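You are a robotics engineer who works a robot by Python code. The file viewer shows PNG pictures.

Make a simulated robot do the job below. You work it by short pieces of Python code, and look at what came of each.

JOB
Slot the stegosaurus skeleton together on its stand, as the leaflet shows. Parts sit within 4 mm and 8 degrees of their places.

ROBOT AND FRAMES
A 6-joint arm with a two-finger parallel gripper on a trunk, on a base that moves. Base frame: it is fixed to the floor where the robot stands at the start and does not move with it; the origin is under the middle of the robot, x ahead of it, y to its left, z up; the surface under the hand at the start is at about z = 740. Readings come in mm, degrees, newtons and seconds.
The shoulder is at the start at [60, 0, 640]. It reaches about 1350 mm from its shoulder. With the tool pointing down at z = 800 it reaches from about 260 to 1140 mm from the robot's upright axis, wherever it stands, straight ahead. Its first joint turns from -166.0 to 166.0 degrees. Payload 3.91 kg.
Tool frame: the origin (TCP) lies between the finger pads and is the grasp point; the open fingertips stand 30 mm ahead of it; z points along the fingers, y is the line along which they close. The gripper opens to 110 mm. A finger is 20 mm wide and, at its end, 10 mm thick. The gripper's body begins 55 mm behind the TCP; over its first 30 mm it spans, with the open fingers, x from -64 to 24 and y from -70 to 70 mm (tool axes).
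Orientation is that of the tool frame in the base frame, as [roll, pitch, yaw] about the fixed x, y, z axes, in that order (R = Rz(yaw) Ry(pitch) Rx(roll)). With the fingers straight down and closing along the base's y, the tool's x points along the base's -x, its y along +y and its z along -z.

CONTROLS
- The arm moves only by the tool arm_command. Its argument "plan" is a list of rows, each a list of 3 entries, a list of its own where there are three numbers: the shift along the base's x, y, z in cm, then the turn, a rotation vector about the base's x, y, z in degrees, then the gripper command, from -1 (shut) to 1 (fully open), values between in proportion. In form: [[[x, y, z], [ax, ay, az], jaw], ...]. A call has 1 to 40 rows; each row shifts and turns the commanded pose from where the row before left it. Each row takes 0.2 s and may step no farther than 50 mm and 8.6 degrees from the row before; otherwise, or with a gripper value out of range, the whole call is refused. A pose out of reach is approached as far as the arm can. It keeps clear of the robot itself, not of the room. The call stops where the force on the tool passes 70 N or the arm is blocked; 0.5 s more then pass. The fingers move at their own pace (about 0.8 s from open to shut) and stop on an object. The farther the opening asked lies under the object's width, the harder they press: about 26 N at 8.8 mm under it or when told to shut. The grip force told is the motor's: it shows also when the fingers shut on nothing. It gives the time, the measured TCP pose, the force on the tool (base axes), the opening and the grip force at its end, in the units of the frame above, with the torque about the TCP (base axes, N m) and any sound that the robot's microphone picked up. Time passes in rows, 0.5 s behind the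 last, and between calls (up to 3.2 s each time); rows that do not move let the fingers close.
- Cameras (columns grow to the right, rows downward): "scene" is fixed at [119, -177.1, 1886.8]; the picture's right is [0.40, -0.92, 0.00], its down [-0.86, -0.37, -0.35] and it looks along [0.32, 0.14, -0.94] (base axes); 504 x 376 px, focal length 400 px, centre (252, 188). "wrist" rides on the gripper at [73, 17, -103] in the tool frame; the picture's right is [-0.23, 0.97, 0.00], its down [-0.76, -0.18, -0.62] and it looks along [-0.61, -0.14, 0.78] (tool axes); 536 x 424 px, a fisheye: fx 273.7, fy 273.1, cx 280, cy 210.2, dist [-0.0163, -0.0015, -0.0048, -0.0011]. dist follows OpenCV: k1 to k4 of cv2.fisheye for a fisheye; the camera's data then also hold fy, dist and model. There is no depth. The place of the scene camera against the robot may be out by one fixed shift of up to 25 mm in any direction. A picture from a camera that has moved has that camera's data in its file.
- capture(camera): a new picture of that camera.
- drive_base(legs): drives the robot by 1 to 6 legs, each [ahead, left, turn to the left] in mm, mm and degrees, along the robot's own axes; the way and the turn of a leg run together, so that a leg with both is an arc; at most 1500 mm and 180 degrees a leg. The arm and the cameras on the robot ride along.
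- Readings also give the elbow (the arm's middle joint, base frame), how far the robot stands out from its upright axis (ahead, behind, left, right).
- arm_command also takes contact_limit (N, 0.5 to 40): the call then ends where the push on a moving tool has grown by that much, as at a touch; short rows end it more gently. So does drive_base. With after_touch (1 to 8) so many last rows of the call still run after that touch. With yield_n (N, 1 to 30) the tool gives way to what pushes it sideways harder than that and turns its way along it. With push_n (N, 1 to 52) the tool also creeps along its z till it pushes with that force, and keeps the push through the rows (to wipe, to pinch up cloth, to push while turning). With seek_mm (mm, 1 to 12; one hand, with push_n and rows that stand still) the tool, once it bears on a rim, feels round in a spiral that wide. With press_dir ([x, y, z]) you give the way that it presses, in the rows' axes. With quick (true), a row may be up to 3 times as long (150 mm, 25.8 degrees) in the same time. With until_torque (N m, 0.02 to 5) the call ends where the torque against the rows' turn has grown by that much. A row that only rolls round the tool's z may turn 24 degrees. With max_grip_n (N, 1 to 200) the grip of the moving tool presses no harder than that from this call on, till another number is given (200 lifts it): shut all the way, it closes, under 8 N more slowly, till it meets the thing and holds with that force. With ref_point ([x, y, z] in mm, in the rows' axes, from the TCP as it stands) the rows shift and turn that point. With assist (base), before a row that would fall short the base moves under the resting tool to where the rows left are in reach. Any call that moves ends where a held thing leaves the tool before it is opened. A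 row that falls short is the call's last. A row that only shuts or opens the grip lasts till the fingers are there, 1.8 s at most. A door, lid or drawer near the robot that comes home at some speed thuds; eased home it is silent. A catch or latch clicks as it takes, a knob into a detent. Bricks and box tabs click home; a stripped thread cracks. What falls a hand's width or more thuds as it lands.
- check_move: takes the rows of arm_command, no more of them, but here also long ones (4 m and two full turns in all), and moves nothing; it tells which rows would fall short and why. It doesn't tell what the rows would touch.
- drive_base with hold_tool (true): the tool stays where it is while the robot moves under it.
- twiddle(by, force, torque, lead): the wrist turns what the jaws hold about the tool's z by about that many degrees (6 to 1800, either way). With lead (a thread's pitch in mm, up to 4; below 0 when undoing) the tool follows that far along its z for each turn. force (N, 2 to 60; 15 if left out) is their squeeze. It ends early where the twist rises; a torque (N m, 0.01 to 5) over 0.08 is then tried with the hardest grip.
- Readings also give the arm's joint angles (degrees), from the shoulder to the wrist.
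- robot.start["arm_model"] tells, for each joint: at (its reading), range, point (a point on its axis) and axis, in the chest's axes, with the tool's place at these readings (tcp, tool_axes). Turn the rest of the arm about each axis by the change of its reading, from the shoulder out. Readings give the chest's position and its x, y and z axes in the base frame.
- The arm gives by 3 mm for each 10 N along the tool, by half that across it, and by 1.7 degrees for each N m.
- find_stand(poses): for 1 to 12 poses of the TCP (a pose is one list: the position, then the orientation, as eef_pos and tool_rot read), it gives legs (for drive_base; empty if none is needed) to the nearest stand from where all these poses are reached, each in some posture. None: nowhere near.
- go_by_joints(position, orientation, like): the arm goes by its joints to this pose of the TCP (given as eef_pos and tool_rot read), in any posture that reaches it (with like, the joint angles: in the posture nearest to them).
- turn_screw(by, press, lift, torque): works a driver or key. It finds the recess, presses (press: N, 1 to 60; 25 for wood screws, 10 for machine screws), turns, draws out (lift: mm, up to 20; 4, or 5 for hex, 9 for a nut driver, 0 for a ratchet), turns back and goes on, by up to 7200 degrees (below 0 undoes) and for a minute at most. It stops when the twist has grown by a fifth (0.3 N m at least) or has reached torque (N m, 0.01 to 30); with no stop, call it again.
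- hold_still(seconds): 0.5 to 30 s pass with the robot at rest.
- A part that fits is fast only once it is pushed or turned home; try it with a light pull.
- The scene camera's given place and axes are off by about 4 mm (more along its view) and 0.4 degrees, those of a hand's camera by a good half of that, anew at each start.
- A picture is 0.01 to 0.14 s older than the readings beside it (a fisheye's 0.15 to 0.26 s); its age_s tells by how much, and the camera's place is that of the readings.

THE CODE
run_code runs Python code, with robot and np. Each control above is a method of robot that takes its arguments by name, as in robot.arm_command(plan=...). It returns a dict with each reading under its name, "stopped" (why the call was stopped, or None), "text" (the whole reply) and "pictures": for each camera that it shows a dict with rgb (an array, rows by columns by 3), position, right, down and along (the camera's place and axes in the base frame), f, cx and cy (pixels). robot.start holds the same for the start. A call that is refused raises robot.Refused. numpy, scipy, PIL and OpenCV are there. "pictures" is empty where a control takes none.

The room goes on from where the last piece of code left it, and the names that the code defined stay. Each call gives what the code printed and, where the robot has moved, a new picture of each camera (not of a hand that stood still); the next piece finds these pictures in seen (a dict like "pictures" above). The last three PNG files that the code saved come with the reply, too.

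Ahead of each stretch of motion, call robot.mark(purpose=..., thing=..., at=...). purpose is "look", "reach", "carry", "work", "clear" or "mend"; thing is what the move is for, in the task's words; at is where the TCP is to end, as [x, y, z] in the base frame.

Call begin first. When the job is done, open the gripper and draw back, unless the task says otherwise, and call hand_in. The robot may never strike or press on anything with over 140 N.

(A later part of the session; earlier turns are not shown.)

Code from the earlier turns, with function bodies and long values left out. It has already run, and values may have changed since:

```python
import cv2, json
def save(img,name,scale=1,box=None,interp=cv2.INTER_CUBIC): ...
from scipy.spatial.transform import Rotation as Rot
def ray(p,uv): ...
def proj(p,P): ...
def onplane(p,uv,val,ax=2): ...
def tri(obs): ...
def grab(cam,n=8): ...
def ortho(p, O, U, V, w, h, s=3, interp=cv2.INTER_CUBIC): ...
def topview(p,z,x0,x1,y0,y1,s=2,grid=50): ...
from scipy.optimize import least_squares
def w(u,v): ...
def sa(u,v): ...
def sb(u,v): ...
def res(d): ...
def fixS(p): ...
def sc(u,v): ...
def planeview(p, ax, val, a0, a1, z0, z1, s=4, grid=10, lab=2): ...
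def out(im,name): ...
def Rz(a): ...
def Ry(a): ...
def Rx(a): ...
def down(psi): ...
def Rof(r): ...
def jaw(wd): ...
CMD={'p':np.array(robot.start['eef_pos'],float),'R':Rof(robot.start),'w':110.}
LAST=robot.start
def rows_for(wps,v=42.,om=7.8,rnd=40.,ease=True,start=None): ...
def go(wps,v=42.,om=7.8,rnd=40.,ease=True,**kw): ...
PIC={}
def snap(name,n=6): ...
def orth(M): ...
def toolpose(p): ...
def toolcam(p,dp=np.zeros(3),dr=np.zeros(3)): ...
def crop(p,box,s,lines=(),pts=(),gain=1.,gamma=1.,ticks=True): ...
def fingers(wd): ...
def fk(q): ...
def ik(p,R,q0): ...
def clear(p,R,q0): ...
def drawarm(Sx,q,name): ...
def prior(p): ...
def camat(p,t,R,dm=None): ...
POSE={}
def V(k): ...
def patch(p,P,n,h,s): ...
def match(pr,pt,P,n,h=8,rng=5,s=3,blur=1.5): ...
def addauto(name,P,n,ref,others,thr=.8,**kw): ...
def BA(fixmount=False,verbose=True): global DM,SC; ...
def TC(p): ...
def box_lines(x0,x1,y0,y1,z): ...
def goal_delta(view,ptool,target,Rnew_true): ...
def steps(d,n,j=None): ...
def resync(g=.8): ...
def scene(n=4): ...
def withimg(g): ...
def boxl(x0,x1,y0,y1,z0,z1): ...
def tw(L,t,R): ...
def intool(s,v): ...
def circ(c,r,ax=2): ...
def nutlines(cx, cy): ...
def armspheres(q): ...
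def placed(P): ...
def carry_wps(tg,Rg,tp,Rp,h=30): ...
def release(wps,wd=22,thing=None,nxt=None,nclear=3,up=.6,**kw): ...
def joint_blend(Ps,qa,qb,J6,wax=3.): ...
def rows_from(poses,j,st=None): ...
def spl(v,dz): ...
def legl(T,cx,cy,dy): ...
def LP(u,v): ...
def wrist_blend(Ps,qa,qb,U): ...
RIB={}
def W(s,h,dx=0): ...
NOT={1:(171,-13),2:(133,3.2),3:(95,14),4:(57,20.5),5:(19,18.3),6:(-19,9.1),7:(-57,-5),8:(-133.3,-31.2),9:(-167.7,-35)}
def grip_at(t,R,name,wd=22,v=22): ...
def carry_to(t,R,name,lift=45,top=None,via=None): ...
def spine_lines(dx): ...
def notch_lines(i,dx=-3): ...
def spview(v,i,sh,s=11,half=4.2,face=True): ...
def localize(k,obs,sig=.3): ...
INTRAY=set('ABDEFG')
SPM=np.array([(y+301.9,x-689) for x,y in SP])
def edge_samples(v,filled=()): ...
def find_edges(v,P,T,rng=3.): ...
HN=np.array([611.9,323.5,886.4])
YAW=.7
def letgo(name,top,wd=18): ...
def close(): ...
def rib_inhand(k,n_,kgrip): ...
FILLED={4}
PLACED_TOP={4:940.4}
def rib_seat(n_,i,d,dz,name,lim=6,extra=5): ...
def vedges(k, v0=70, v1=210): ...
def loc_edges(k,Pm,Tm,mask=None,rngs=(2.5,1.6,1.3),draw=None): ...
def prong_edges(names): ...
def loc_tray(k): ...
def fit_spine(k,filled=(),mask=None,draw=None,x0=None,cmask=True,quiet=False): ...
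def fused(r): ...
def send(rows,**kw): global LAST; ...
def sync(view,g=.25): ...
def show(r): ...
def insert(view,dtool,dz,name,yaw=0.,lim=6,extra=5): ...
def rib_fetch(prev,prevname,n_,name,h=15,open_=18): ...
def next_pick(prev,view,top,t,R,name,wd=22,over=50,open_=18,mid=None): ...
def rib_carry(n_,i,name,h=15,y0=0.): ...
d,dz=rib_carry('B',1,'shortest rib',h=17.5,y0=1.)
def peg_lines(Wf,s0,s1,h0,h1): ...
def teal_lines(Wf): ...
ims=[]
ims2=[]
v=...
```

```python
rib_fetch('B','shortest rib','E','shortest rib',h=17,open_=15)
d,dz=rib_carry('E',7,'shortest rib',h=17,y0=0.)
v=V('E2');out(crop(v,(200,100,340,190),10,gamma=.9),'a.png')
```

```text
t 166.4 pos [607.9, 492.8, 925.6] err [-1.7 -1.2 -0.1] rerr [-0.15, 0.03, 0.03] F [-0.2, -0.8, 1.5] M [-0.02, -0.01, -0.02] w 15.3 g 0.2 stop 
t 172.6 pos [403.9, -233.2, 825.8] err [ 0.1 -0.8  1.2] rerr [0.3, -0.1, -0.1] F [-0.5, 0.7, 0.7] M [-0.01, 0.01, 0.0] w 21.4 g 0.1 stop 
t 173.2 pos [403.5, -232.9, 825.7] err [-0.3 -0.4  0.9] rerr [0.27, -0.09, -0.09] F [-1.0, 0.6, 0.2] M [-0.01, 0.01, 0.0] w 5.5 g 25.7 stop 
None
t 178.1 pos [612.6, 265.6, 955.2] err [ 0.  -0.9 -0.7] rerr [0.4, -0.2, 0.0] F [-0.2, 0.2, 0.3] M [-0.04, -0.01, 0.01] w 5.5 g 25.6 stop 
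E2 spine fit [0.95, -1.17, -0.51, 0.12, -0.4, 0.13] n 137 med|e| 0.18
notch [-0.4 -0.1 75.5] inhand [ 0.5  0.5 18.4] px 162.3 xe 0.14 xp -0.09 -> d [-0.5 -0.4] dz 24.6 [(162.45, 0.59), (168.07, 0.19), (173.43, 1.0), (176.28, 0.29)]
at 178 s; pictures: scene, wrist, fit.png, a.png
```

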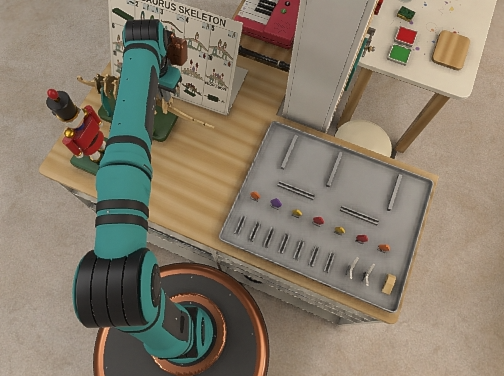

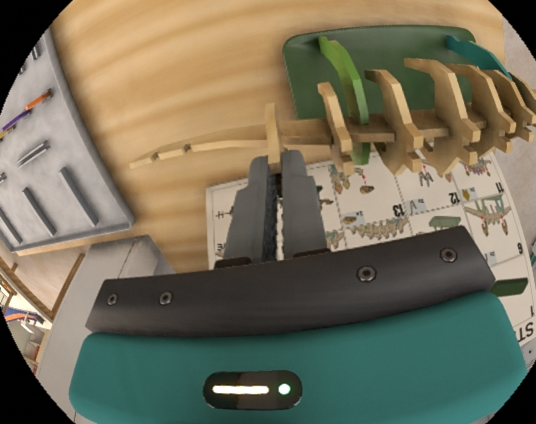

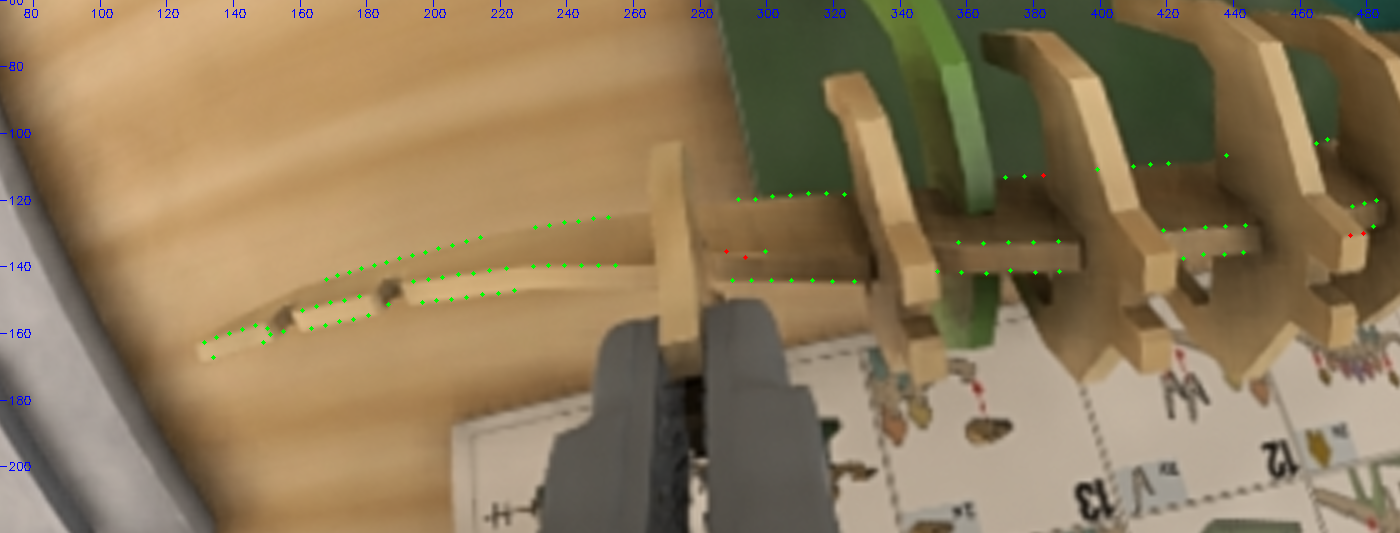

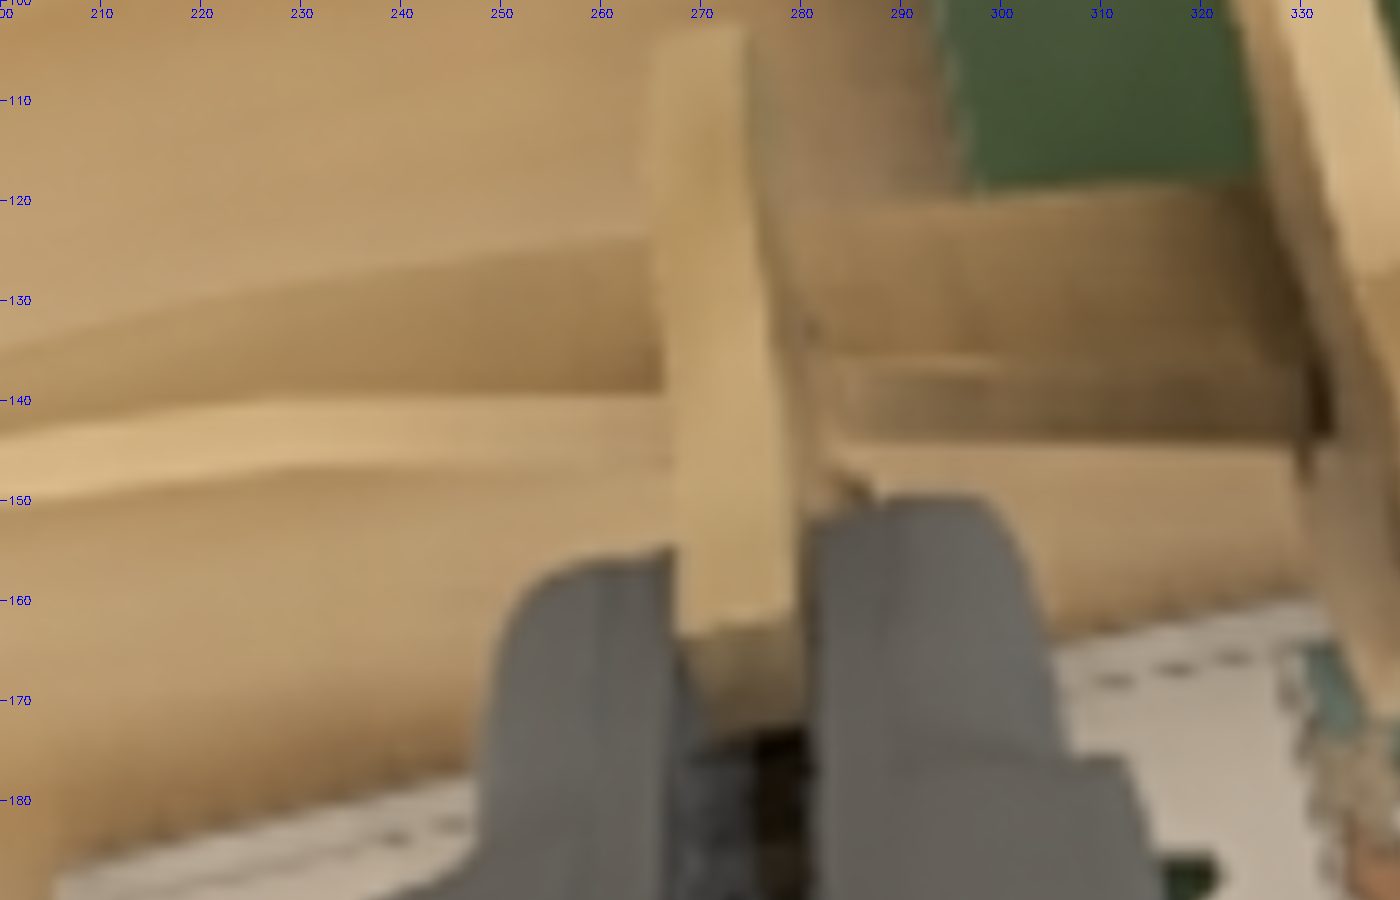

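```python
def nl(Wf,i,dx):
    s,h=NOT[i];d=9.7 if i<8 else 7.5
    return np.array([Wf(s+a,h+b,dx) for a,b in[(4.9,d),(3.2,d-1.7),(3.2,0),(-3.2,0),(-3.2,d-1.7),(-4.9,d)]])
def green_lines(Wf): return [[Wf(-3,12,-13),Wf(-3,12,-5),Wf(3,12,-5),Wf(3,12,-13)]]
ims=[];ims2=[]
for k,fl,x0 in[('F2',{3,4},0),('G4',{2,3,4,5},2),('E2',FILLED,-1)]:
    xs,Wf=fit_spine(k,filled=fl,x0=[0,x0,0,0,0,0]);v=V(k);c=proj(v,Wf(-133,-28)).astype(int)
    ims.append(crop(v,(c[0]-20,c[1]-16,c[0]+20,c[1]+16),12,[nl(Wf,8,-3),(nl(Wf,8,3),(0,0,255))],gamma=1.2))
    c=proj(v,Wf(0,10,-5)).astype(int);ims2.append(crop(v,(c[0]-20,c[1]-20,c[0]+20,c[1]+12),12,green_lines(Wf),gamma=.8))
out(np.concatenate([np.concatenate(ims,1),np.concatenate(ims2,1)]),'a.png')
```

```text
F2 spine fit [-0.67, 0.32, 0.23, 0.03, -0.46, 0.01] n 257 med|e| 0.15
G4 spine fit [1.71, 1.92, 0.61, 0.18, -0.33, 0.27] n 201 med|e| 0.16
E2 spine fit [0.96, -1.2, -0.53, 0.13, -0.41, 0.13] n 137 med|e| 0.18
at 178 s; pictures: a.png
```

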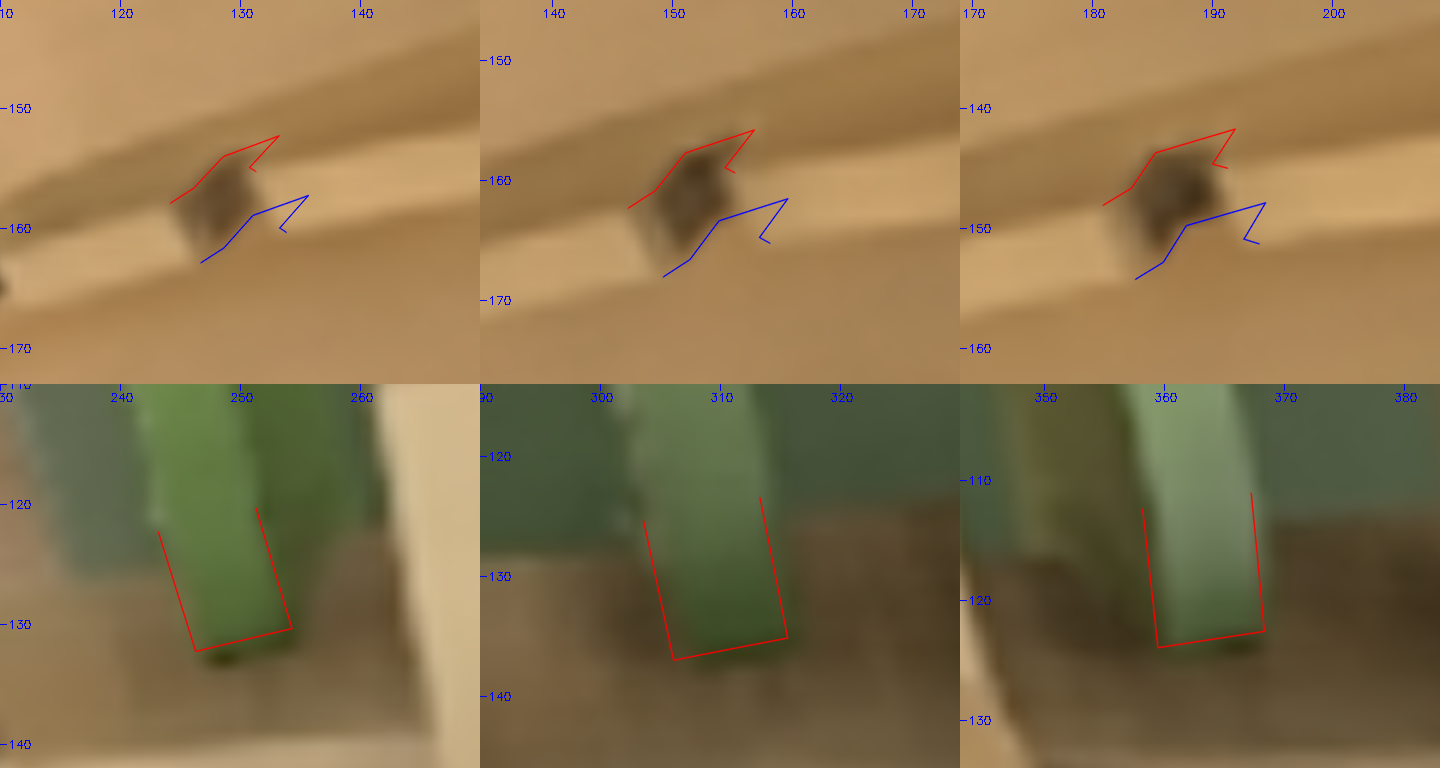

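```python
rib_seat('E',7,np.array([-.5,.1]),24.3,'shortest rib',lim=3,extra=0)
```

```text
t 180.3 pos [613.0, 264.8, 933.0] err [-0.7 -0.2  1.1] rerr [0.09, 0.02, -0.01] F [1.0, -1.3, 2.3] M [-0.02, -0.03, 0.0] w 5.5 g 25.8 stop 
went down 23.2 of 24.3 lateral [ 0.9 -1.1]
E3 spine fit [0.75, 0.3, 0.21, 0.11, -0.62, -0.35] n 49 med|e| 0.51
notch in tool [ 1.3  2.2 52.1] expected -0.7 0.45 51.9 edge px 162.3
at 180 s; pictures: scene, wrist, fit.png
```

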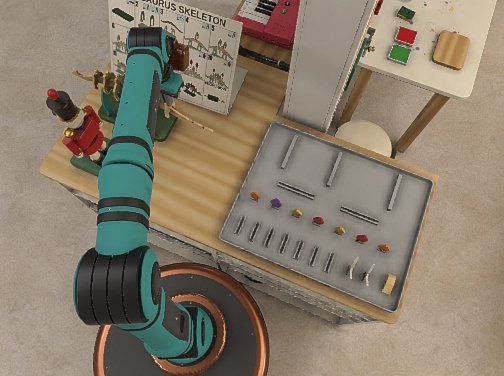

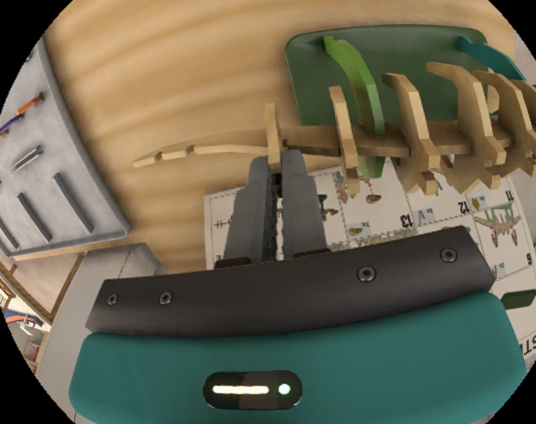

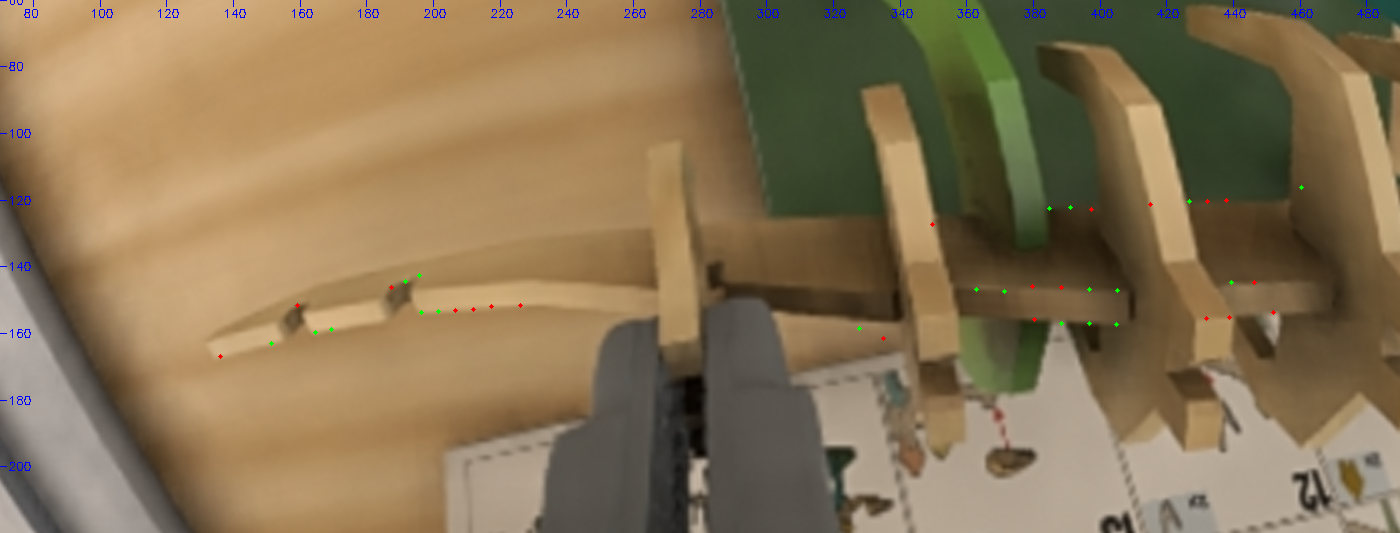

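```python
import inspect
p=snap('E4');s=scene()
out(crop(p,(0,0,536,424),2,ticks=False),'a.png')
q=proj(s,np.array([612,400,850.]))[0] if proj(s,np.array([612,400,850.])).ndim>1 else proj(s,np.array([612,400,850.]))
print(q)
out(crop(s,(int(q[0])-90,int(q[1])-70,int(q[0])+110,int(q[1])+70),5),'b.png')
print(LAST['eef_pos'],LAST['wrist_force'])
```

```text
[130.2  96.8]
[613.0, 264.8, 933.0] [1.0, -1.3, 2.3]
at 180 s; pictures: a.png, b.png
```

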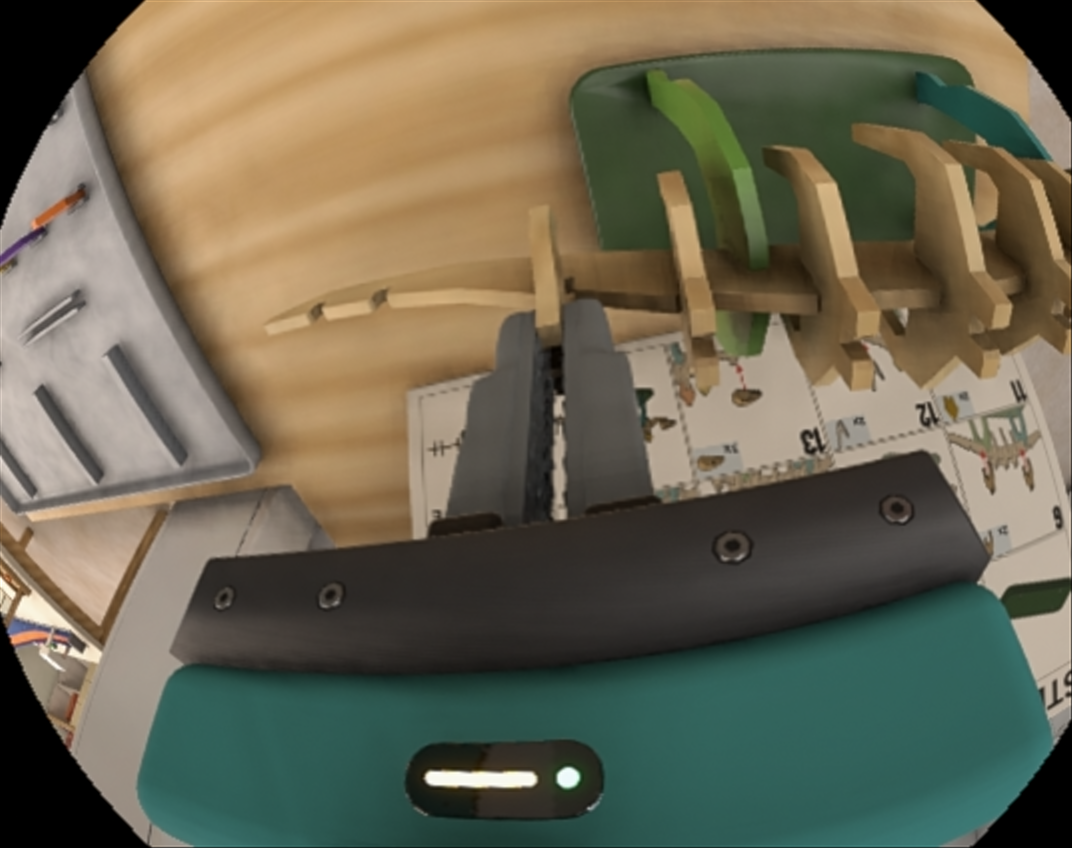

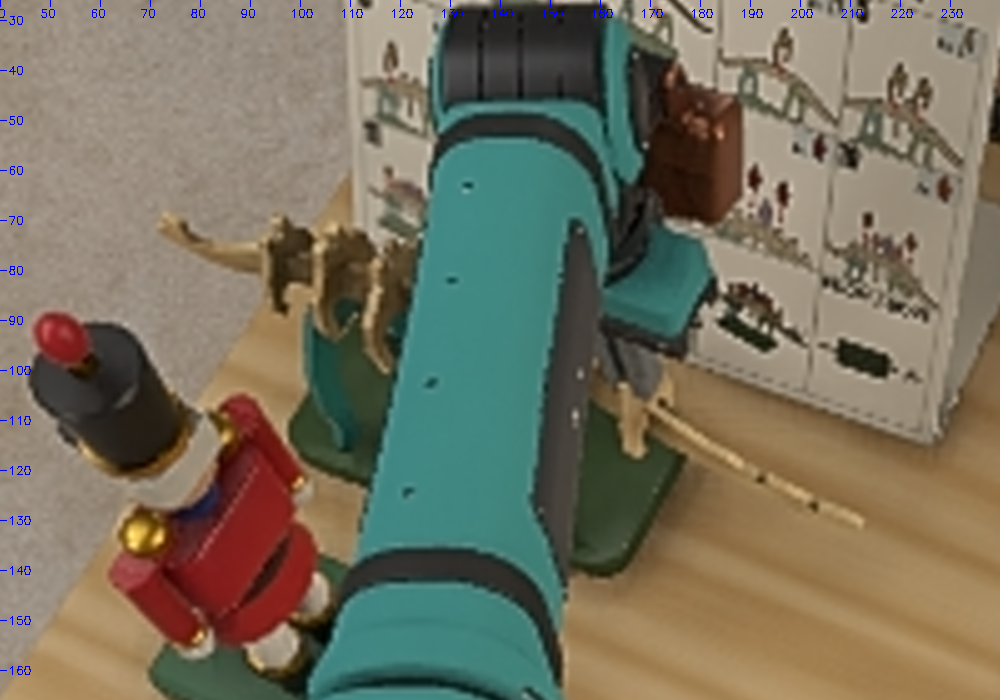

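```python
v=V('E4')
def Wp(s,h,dx,pitch,dy=0,piv=(0,-12)):
    a=np.radians(pitch);ds=s-piv[0];dh=h-piv[1]
    return W(piv[0]+ds*np.cos(a)-dh*np.sin(a)+dy,piv[1]+ds*np.sin(a)+dh*np.cos(a),dx)
for pitch in (0,4,6,8,10):
    print(pitch,[np.round(proj(v,Wp(NOT[i][0],NOT[i][1]+7.5,0,pitch)),1).tolist() for i in (7,8,9)], np.round(proj(s,Wp(246.8,-23.5,0,pitch)),1),np.round(proj(s,Wp(NOT[9][0],NOT[9][1]+7.5,0,pitch)),1))
out(crop(v,(120,80,400,220),5),'a.png')
out(crop(s,(60,55,140,125),12),'b.png')
```

```text
0 [[280.7, 152.9], [179.9, 160.5], [145.5, 168.9]] [78.9 75.8] [203.7 123.5]
4 [[279.3, 150.3], [184.7, 154.4], [152.1, 161.4]] [76.5 72.2] [203.7 125.3]
6 [[278.7, 148.9], [187.3, 151.5], [155.6, 157.8]] [75.5 70.5] [203.6 126.2]
8 [[278.3, 147.6], [189.9, 148.6], [159.1, 154.3]] [74.5 68.7] [203.4 127. ]
10 [[278.0, 146.3], [192.6, 145.8], [162.7, 150.9]] [73.5 67. ] [203.2 127.8]
at 180 s; pictures: a.png, b.png
```

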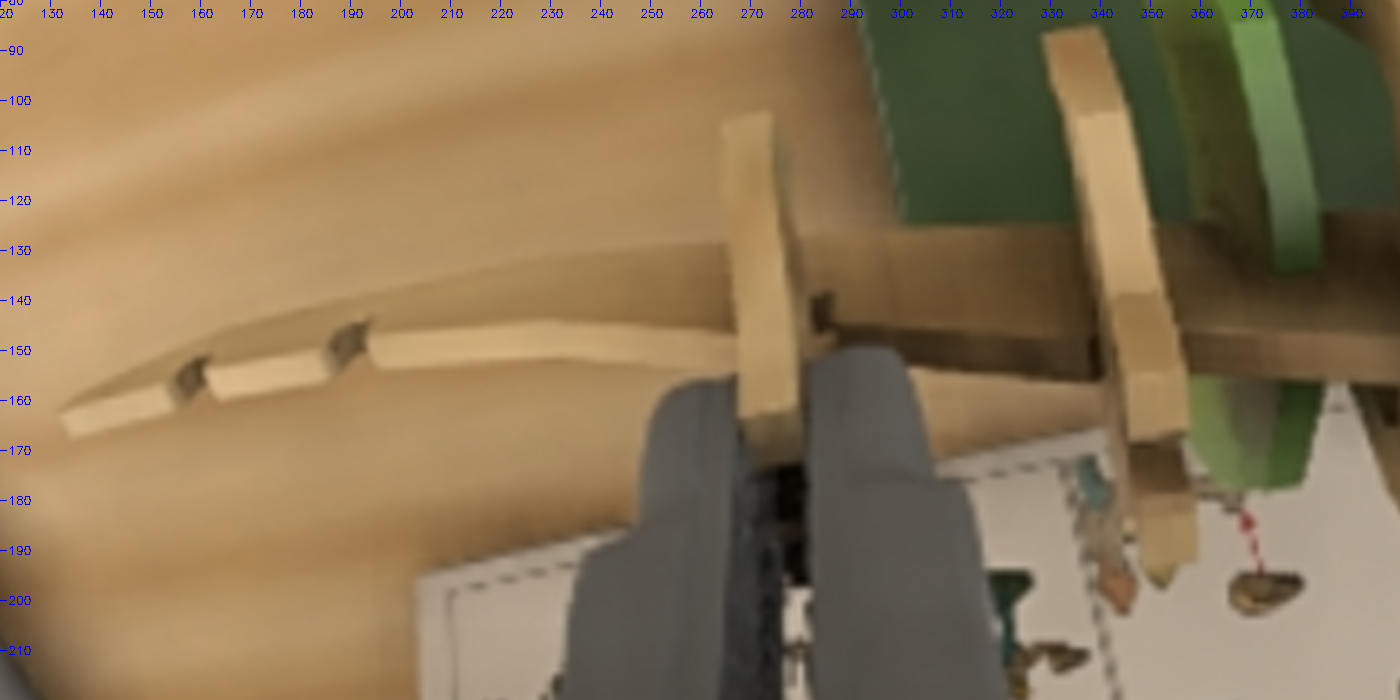

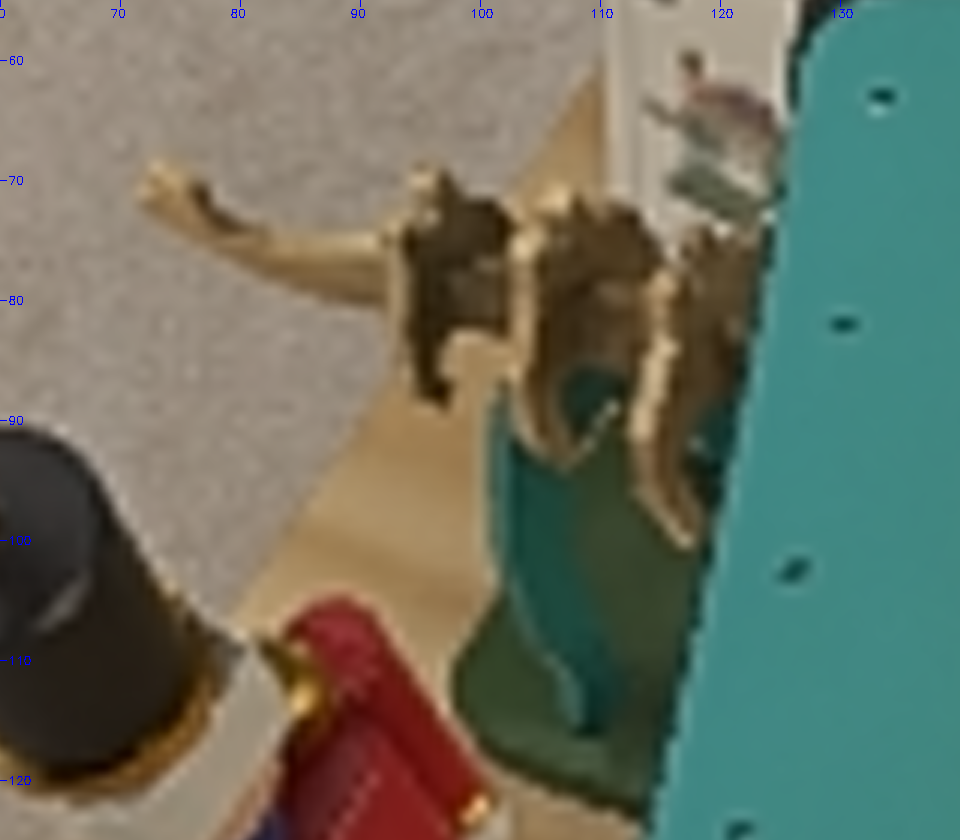

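```python
def fit2(k,filled,x0,draw=None,sig=(3,3,6,5,3,2),mask=None):
    v=V(k);Pm,Tm=edge_samples(v,filled);x=np.array(x0,float);x0=x.copy();c=np.array([0,0,-12.])
    def X(x,P): return (P-c)@(Rot.from_rotvec(x[3:],degrees=True).as_matrix()@Rz(YAW)).T+Rz(YAW)@c+HN+x[:3]
    for it,rng in enumerate((3.,2.,1.5,1.5)):
        uv,n,ok=find_edges(v,X(x,Pm),Tm,rng)
        ok&=~((uv[:,0]>256)&(uv[:,0]<286)&(uv[:,1]>60))
        ok&=~((uv[:,0]>228)&(uv[:,0]<322)&(uv[:,1]>146))
        if mask: ok&=~mask(uv)
        def f(x):
            e=((proj(v,X(x,Pm[ok]))-uv[ok])*n[ok]).sum(1)/.5
            return np.r_[e/(1+e**2)**.35*.6,(x-x0)/sig]
        x=least_squares(f,x).x
    e=((proj(v,X(x,Pm[ok]))-uv[ok])*n[ok]).sum(1)
    print(k,'fit',x.round(2).tolist(),'n',ok.sum(),'med',np.median(np.abs(e)).round(2))
    Wf=lambda s,h,dx=0: X(x,np.array([[dx,s,h]],float))[0]
    if draw:
        b=draw;s=1400/(b[2]-b[0]);im=crop(v,b,s,lines=[nl(Wf,i,-3) for i in (7,8,9)])
        for (u,w_),ee in zip(uv[ok],e): cv2.circle(im,(int((u-b[0])*s),int((w_-b[1])*s)),2,(0,255,0) if abs(ee)<.6 else (255,0,0),-1)
        out(im,'fit.png')
    return x,Wf
x,Wf=fit2('E4',{1,2,3,4,5,6},[0,0,0,7.5,0,0],draw=(110,70,520,220))
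print(SPM)
print('teal notch pt',Wf(152,-12),W(152,-12))
v=V('E4');print('n7 in tool',v['R'].T@(Wf(*NOT[7])-v['t']))
x2,Wf2=fit2('E2',{1,2,3,4,5,6},[0,0,0,0,0,0]);v2=V('E2');print('n7 in tool E2',v2['R'].T@(Wf2(*NOT[7])-v2['t']),v2['t'],v['t'])
```

```text
E4 fit [0.97, 1.74, -2.89, 6.48, -0.25, 0.62] n 114 med 0.14
[[ 258.9  -37.5]
 [ 251.9  -37.5]
 [ 251.9  -23.5]
 [ 239.9  -23.5]
 [ 239.9  -37.5]
 [ 222.9  -37.5]
 [ 176.4   -3.5]
 [ 167.4   -3.5]
 [ 138.9   13. ]
 [ 129.4   13. ]
 [ 100.9   24. ]
 [  90.9   24. ]
 [  62.9   30. ]
 [  52.9   30. ]
 [  23.4   28. ]
 [  14.4   28. ]
 [ -14.9   18.7]
 [ -23.6   18.7]
 [ -53.1    4.4]
 [ -61.6    4.4]
 [ -96.1  -13.7]
 [-129.1  -23.7]
 [-137.6  -23.7]
 [-163.6  -27.7]
 [-172.1  -27.8]
 [-198.1  -28.5]
 [-198.1  -35. ]
 [-168.1  -47. ]
 [-104.1  -41. ]
 [  -3.6   -9.5]
 [   3.9  -10.2]
 [  57.9   -5. ]
 [ 108.9  -14. ]
 [ 146.9  -28.5]
 [ 157.9  -28.5]
 [ 218.9  -54. ]
 [ 246.9  -54. ]
 [ 258.9  -46. ]]
teal notch pt [609.3 476.2 888.7] [610.  475.5 874.4]
n7 in tool [-0.2  3.2 61.5]
E2 fit [1.36, -1.5, -1.04, 0.19, -0.45, 0.13] n 136 med 0.15
n7 in tool E2 [-0.6 -0.5 76. ] [613.2 264.9 956.2] [613.9 264.3 933.5]
at 180 s; pictures: fit.png
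```

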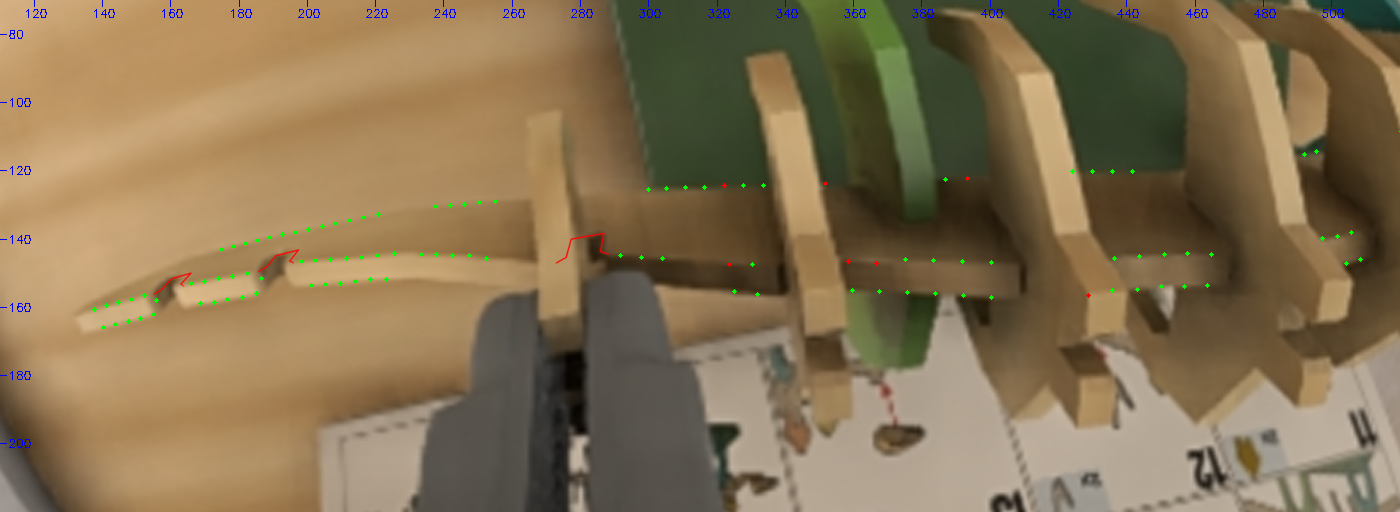

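```python
sync('E4')
robot.mark(purpose='mend',thing='rib',at=[613.7,265.0,943.0])
r=send(steps([0,0,10.5],9)+steps([0,0,0],1))
p=snap('E5');s=scene()
x,Wf=fit2('E5',{1,2,3,4,5,6},[1,1,-1,0.5,0,0.3],draw=(110,70,520,220));v=V('E5')
print('n7 in tool',v['R'].T@(Wf(*NOT[7])-v['t']),v['t'])
out(crop(s,(60,55,140,125),12),'b.png')
out(crop(v,(230,90,330,190),10,lines=[nl(Wf,7,-3)]),'a.png')
```

```text
t 182.5 pos [613.0, 264.4, 941.5] err [-0.7 -0.4 -1.3] rerr [0.05, 0.03, 0.07] F [1.1, 0.5, 0.2] M [0.02, -0.01, 0.0] w 5.5 g 25.8 stop 
E5 fit [1.25, 1.47, -2.49, 0.59, -0.17, 0.39] n 116 med 0.14
n7 in tool [-0.7  2.9 63.7] [613.3 264.7 942. ]
at 183 s; pictures: scene, wrist, fit.png, b.png, a.png
```

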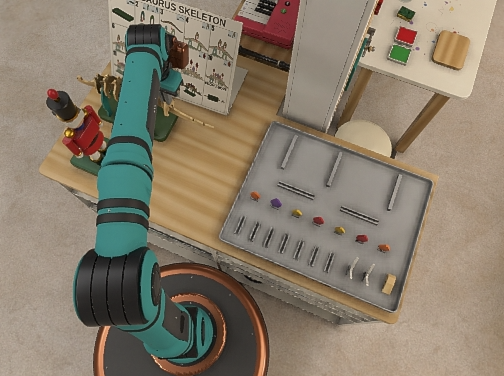

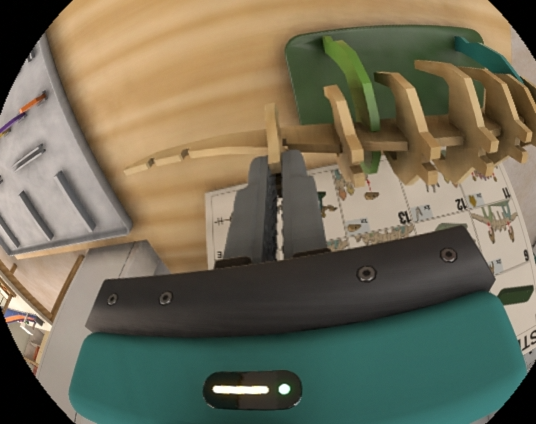

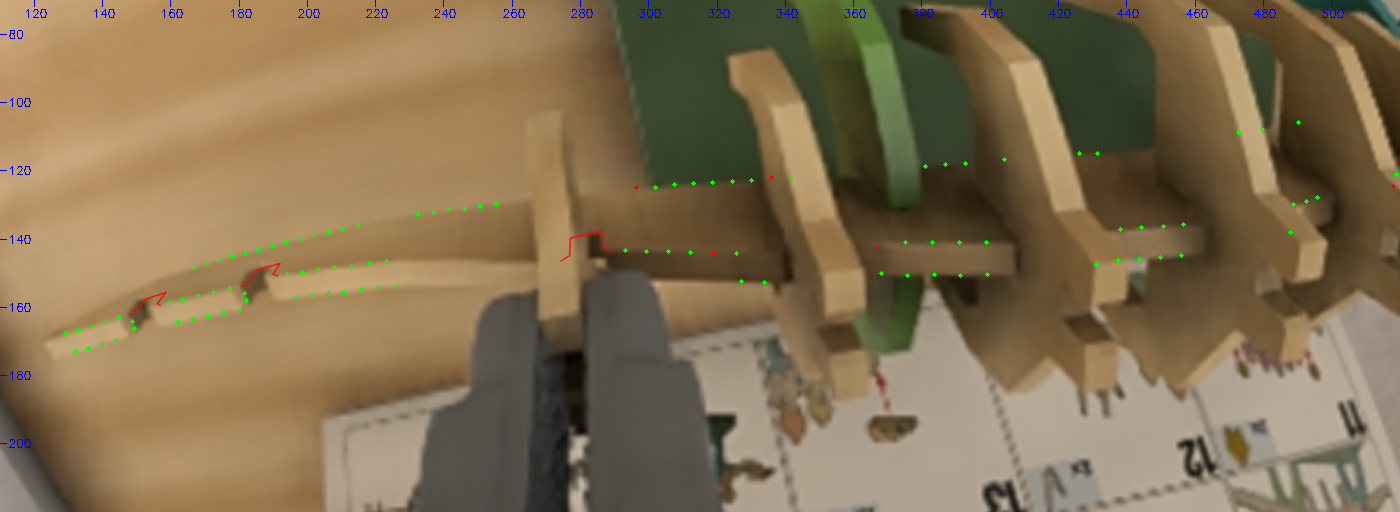

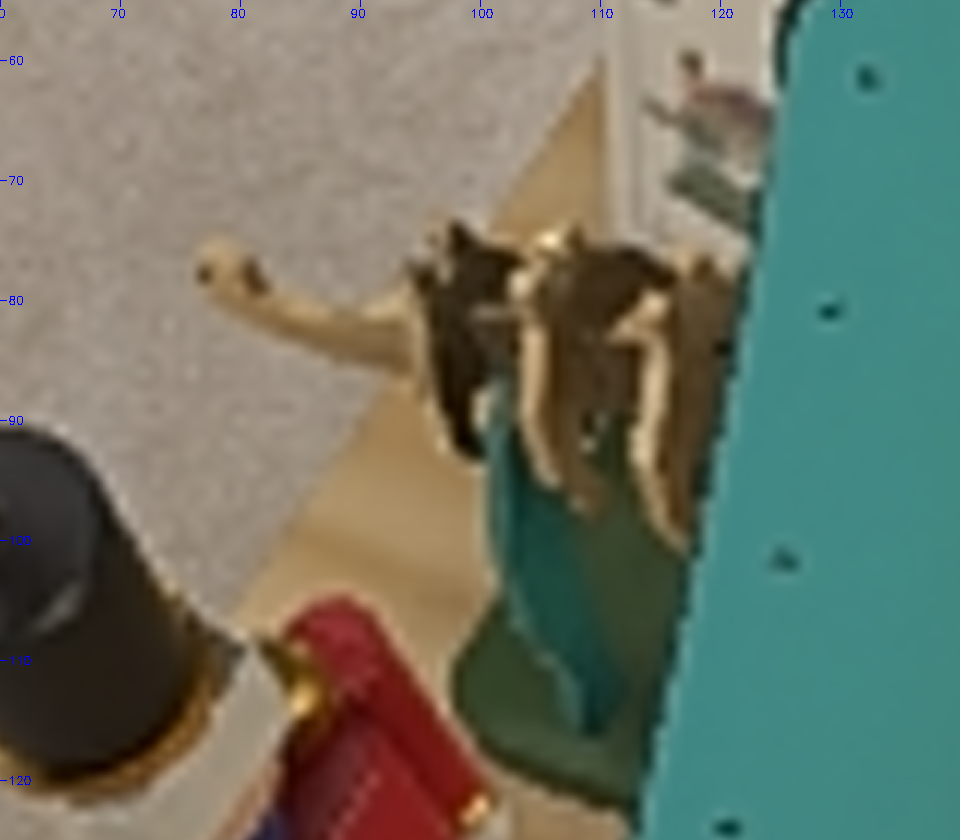

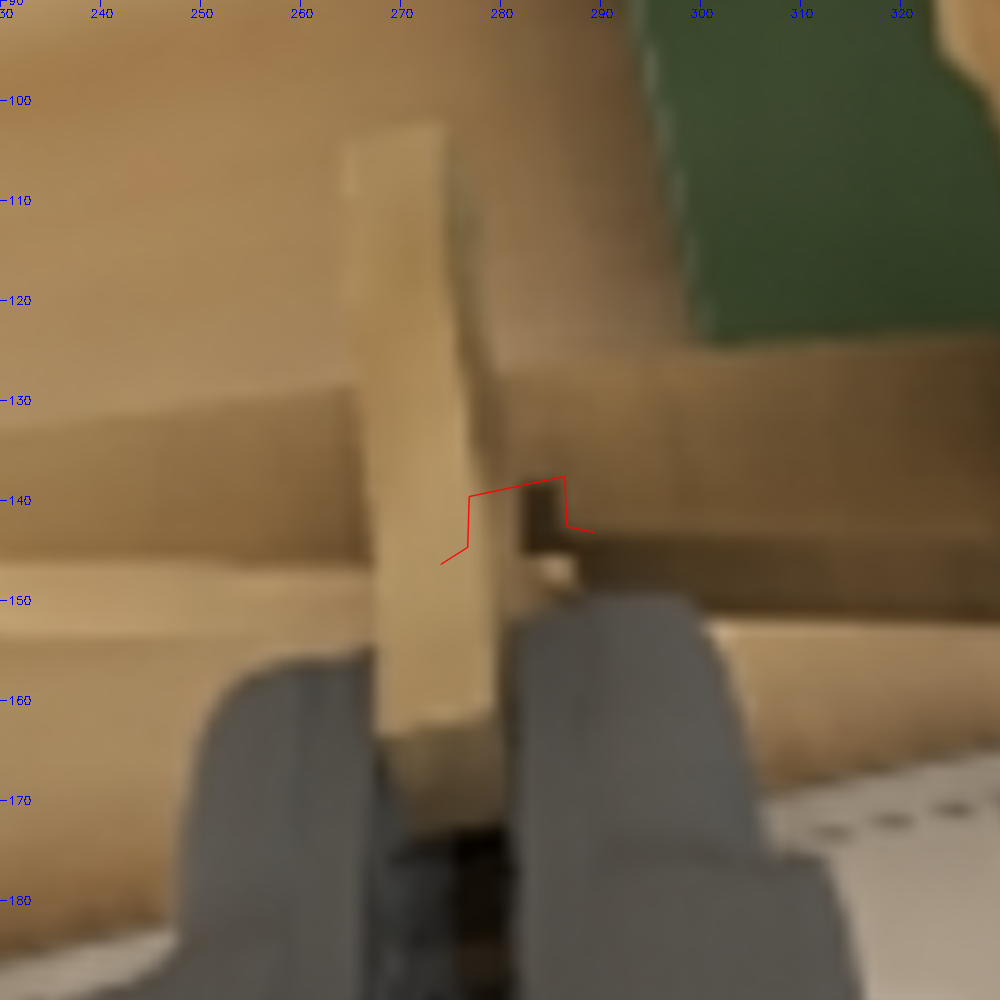

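```python
sync('E5',.5);v=V('E5')
tgt=v['t']+[0.2,2.45,-4.5];mv=tgt-CMD['p'];print(mv)
robot.mark(purpose='mend',thing='rib',at=[float(a) for a in tgt])
r=send(steps([mv[0],mv[1],0],2)+steps([0,0,mv[2]],3))
p=snap('E6')
x,Wf=fit2('E6',{1,2,3,4,5,6},[1,1,-1,0.5,0,0.3],draw=(110,70,520,220));v=V('E6')
print('n7 in tool',v['R'].T@(Wf(*NOT[7])-v['t']),v['t'])
out(crop(v,(230,90,330,190),10,lines=[nl(Wf,7,-3)]),'a.png')
```

```text
[ 0.   2.4 -4.9]
t 184.1 pos [614.2, 267.3, 936.9] err [ 0.7  0.1 -0.6] rerr [0.02, 0.04, -0.08] F [1.0, -0.3, -0.1] M [-0.01, -0.03, -0.02] w 5.5 g 25.3 stop 
E6 fit [1.09, 1.29, -2.44, 0.23, -0.52, 0.25] n 119 med 0.15
n7 in tool [ 0.3 -0.3 58.4] [614.1 267.8 937.1]
at 184 s; pictures: scene, wrist, fit.png, a.png
```

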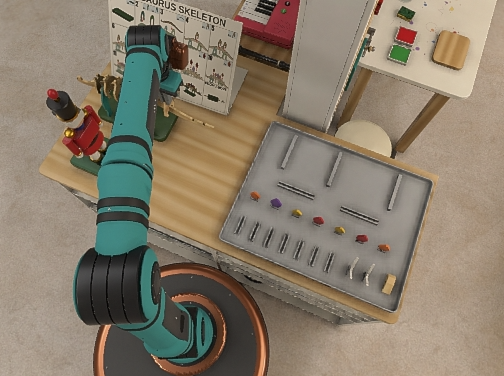

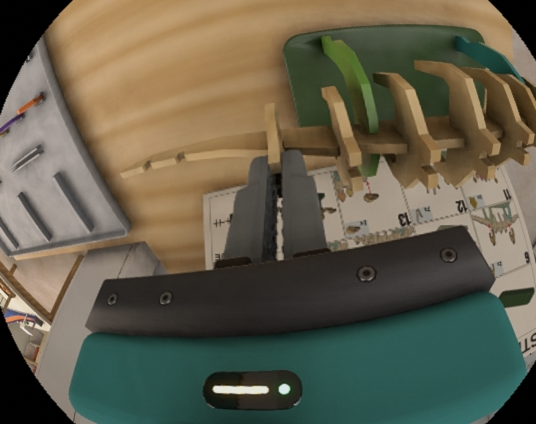

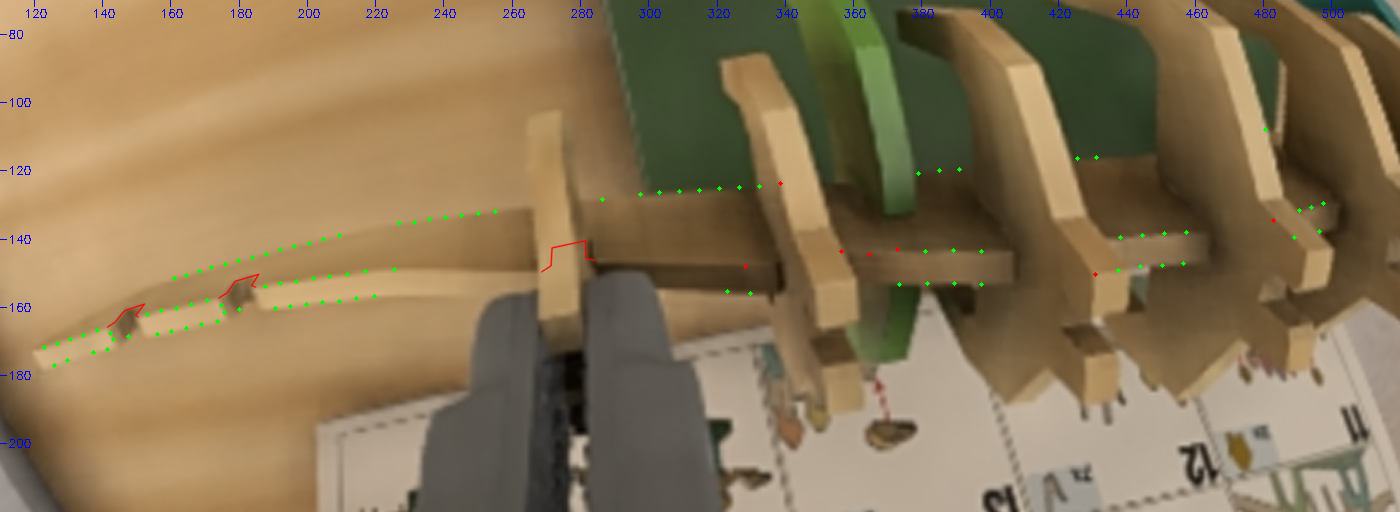

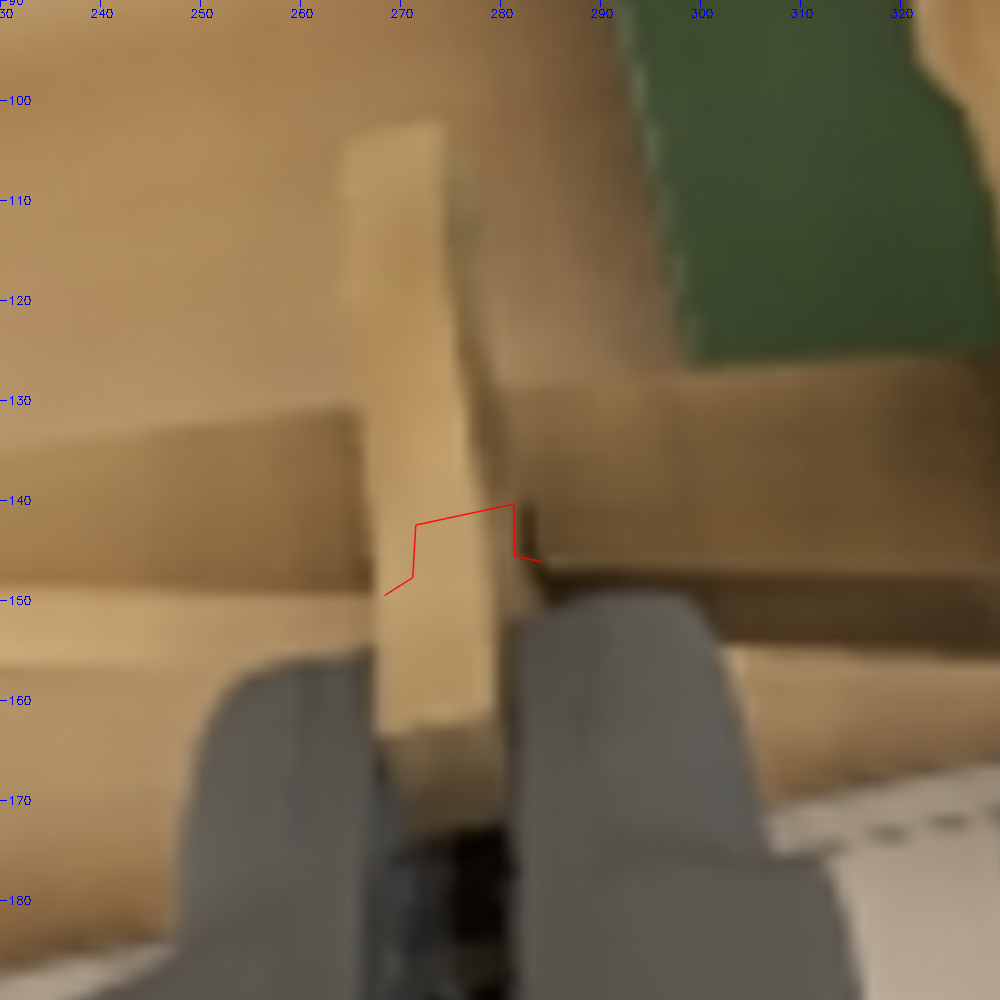

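```python
sync('E6',.5);v=V('E6')
tgt=v['t']+[-0.2,0.2,-5.3];mv=tgt-CMD['p'];print(mv)
robot.mark(purpose='carry',thing='rib',at=[float(a) for a in tgt])
r=send(steps(mv,4))
p=snap('E7')
x,Wf=fit2('E7',{1,2,3,4,5,6,7},[1,1,-1,0.5,0,0.3],draw=(110,70,520,220));v=V('E7')
print('n7 in tool',v['R'].T@(Wf(*NOT[7])-v['t']),v['t'])
out(crop(v,(230,90,330,190),10,lines=[nl(Wf,7,-3)]),'a.png')
```

```text
[ 0.1  0.5 -5.5]
t 185.1 pos [613.4, 267.0, 931.3] err [-0.5 -1.  -0.5] rerr [-0.01, 0.03, -0.08] F [0.4, -0.5, -0.3] M [-0.01, 0.0, 0.0] w 5.5 g 26.3 stop 
E7 fit [0.63, 0.44, -2.68, 0.23, -0.47, 0.23] n 116 med 0.14
n7 in tool [ 0.5 -0.4 53.5] [613.8 267.1 932. ]
at 185 s; pictures: scene, wrist, fit.png, a.png
```

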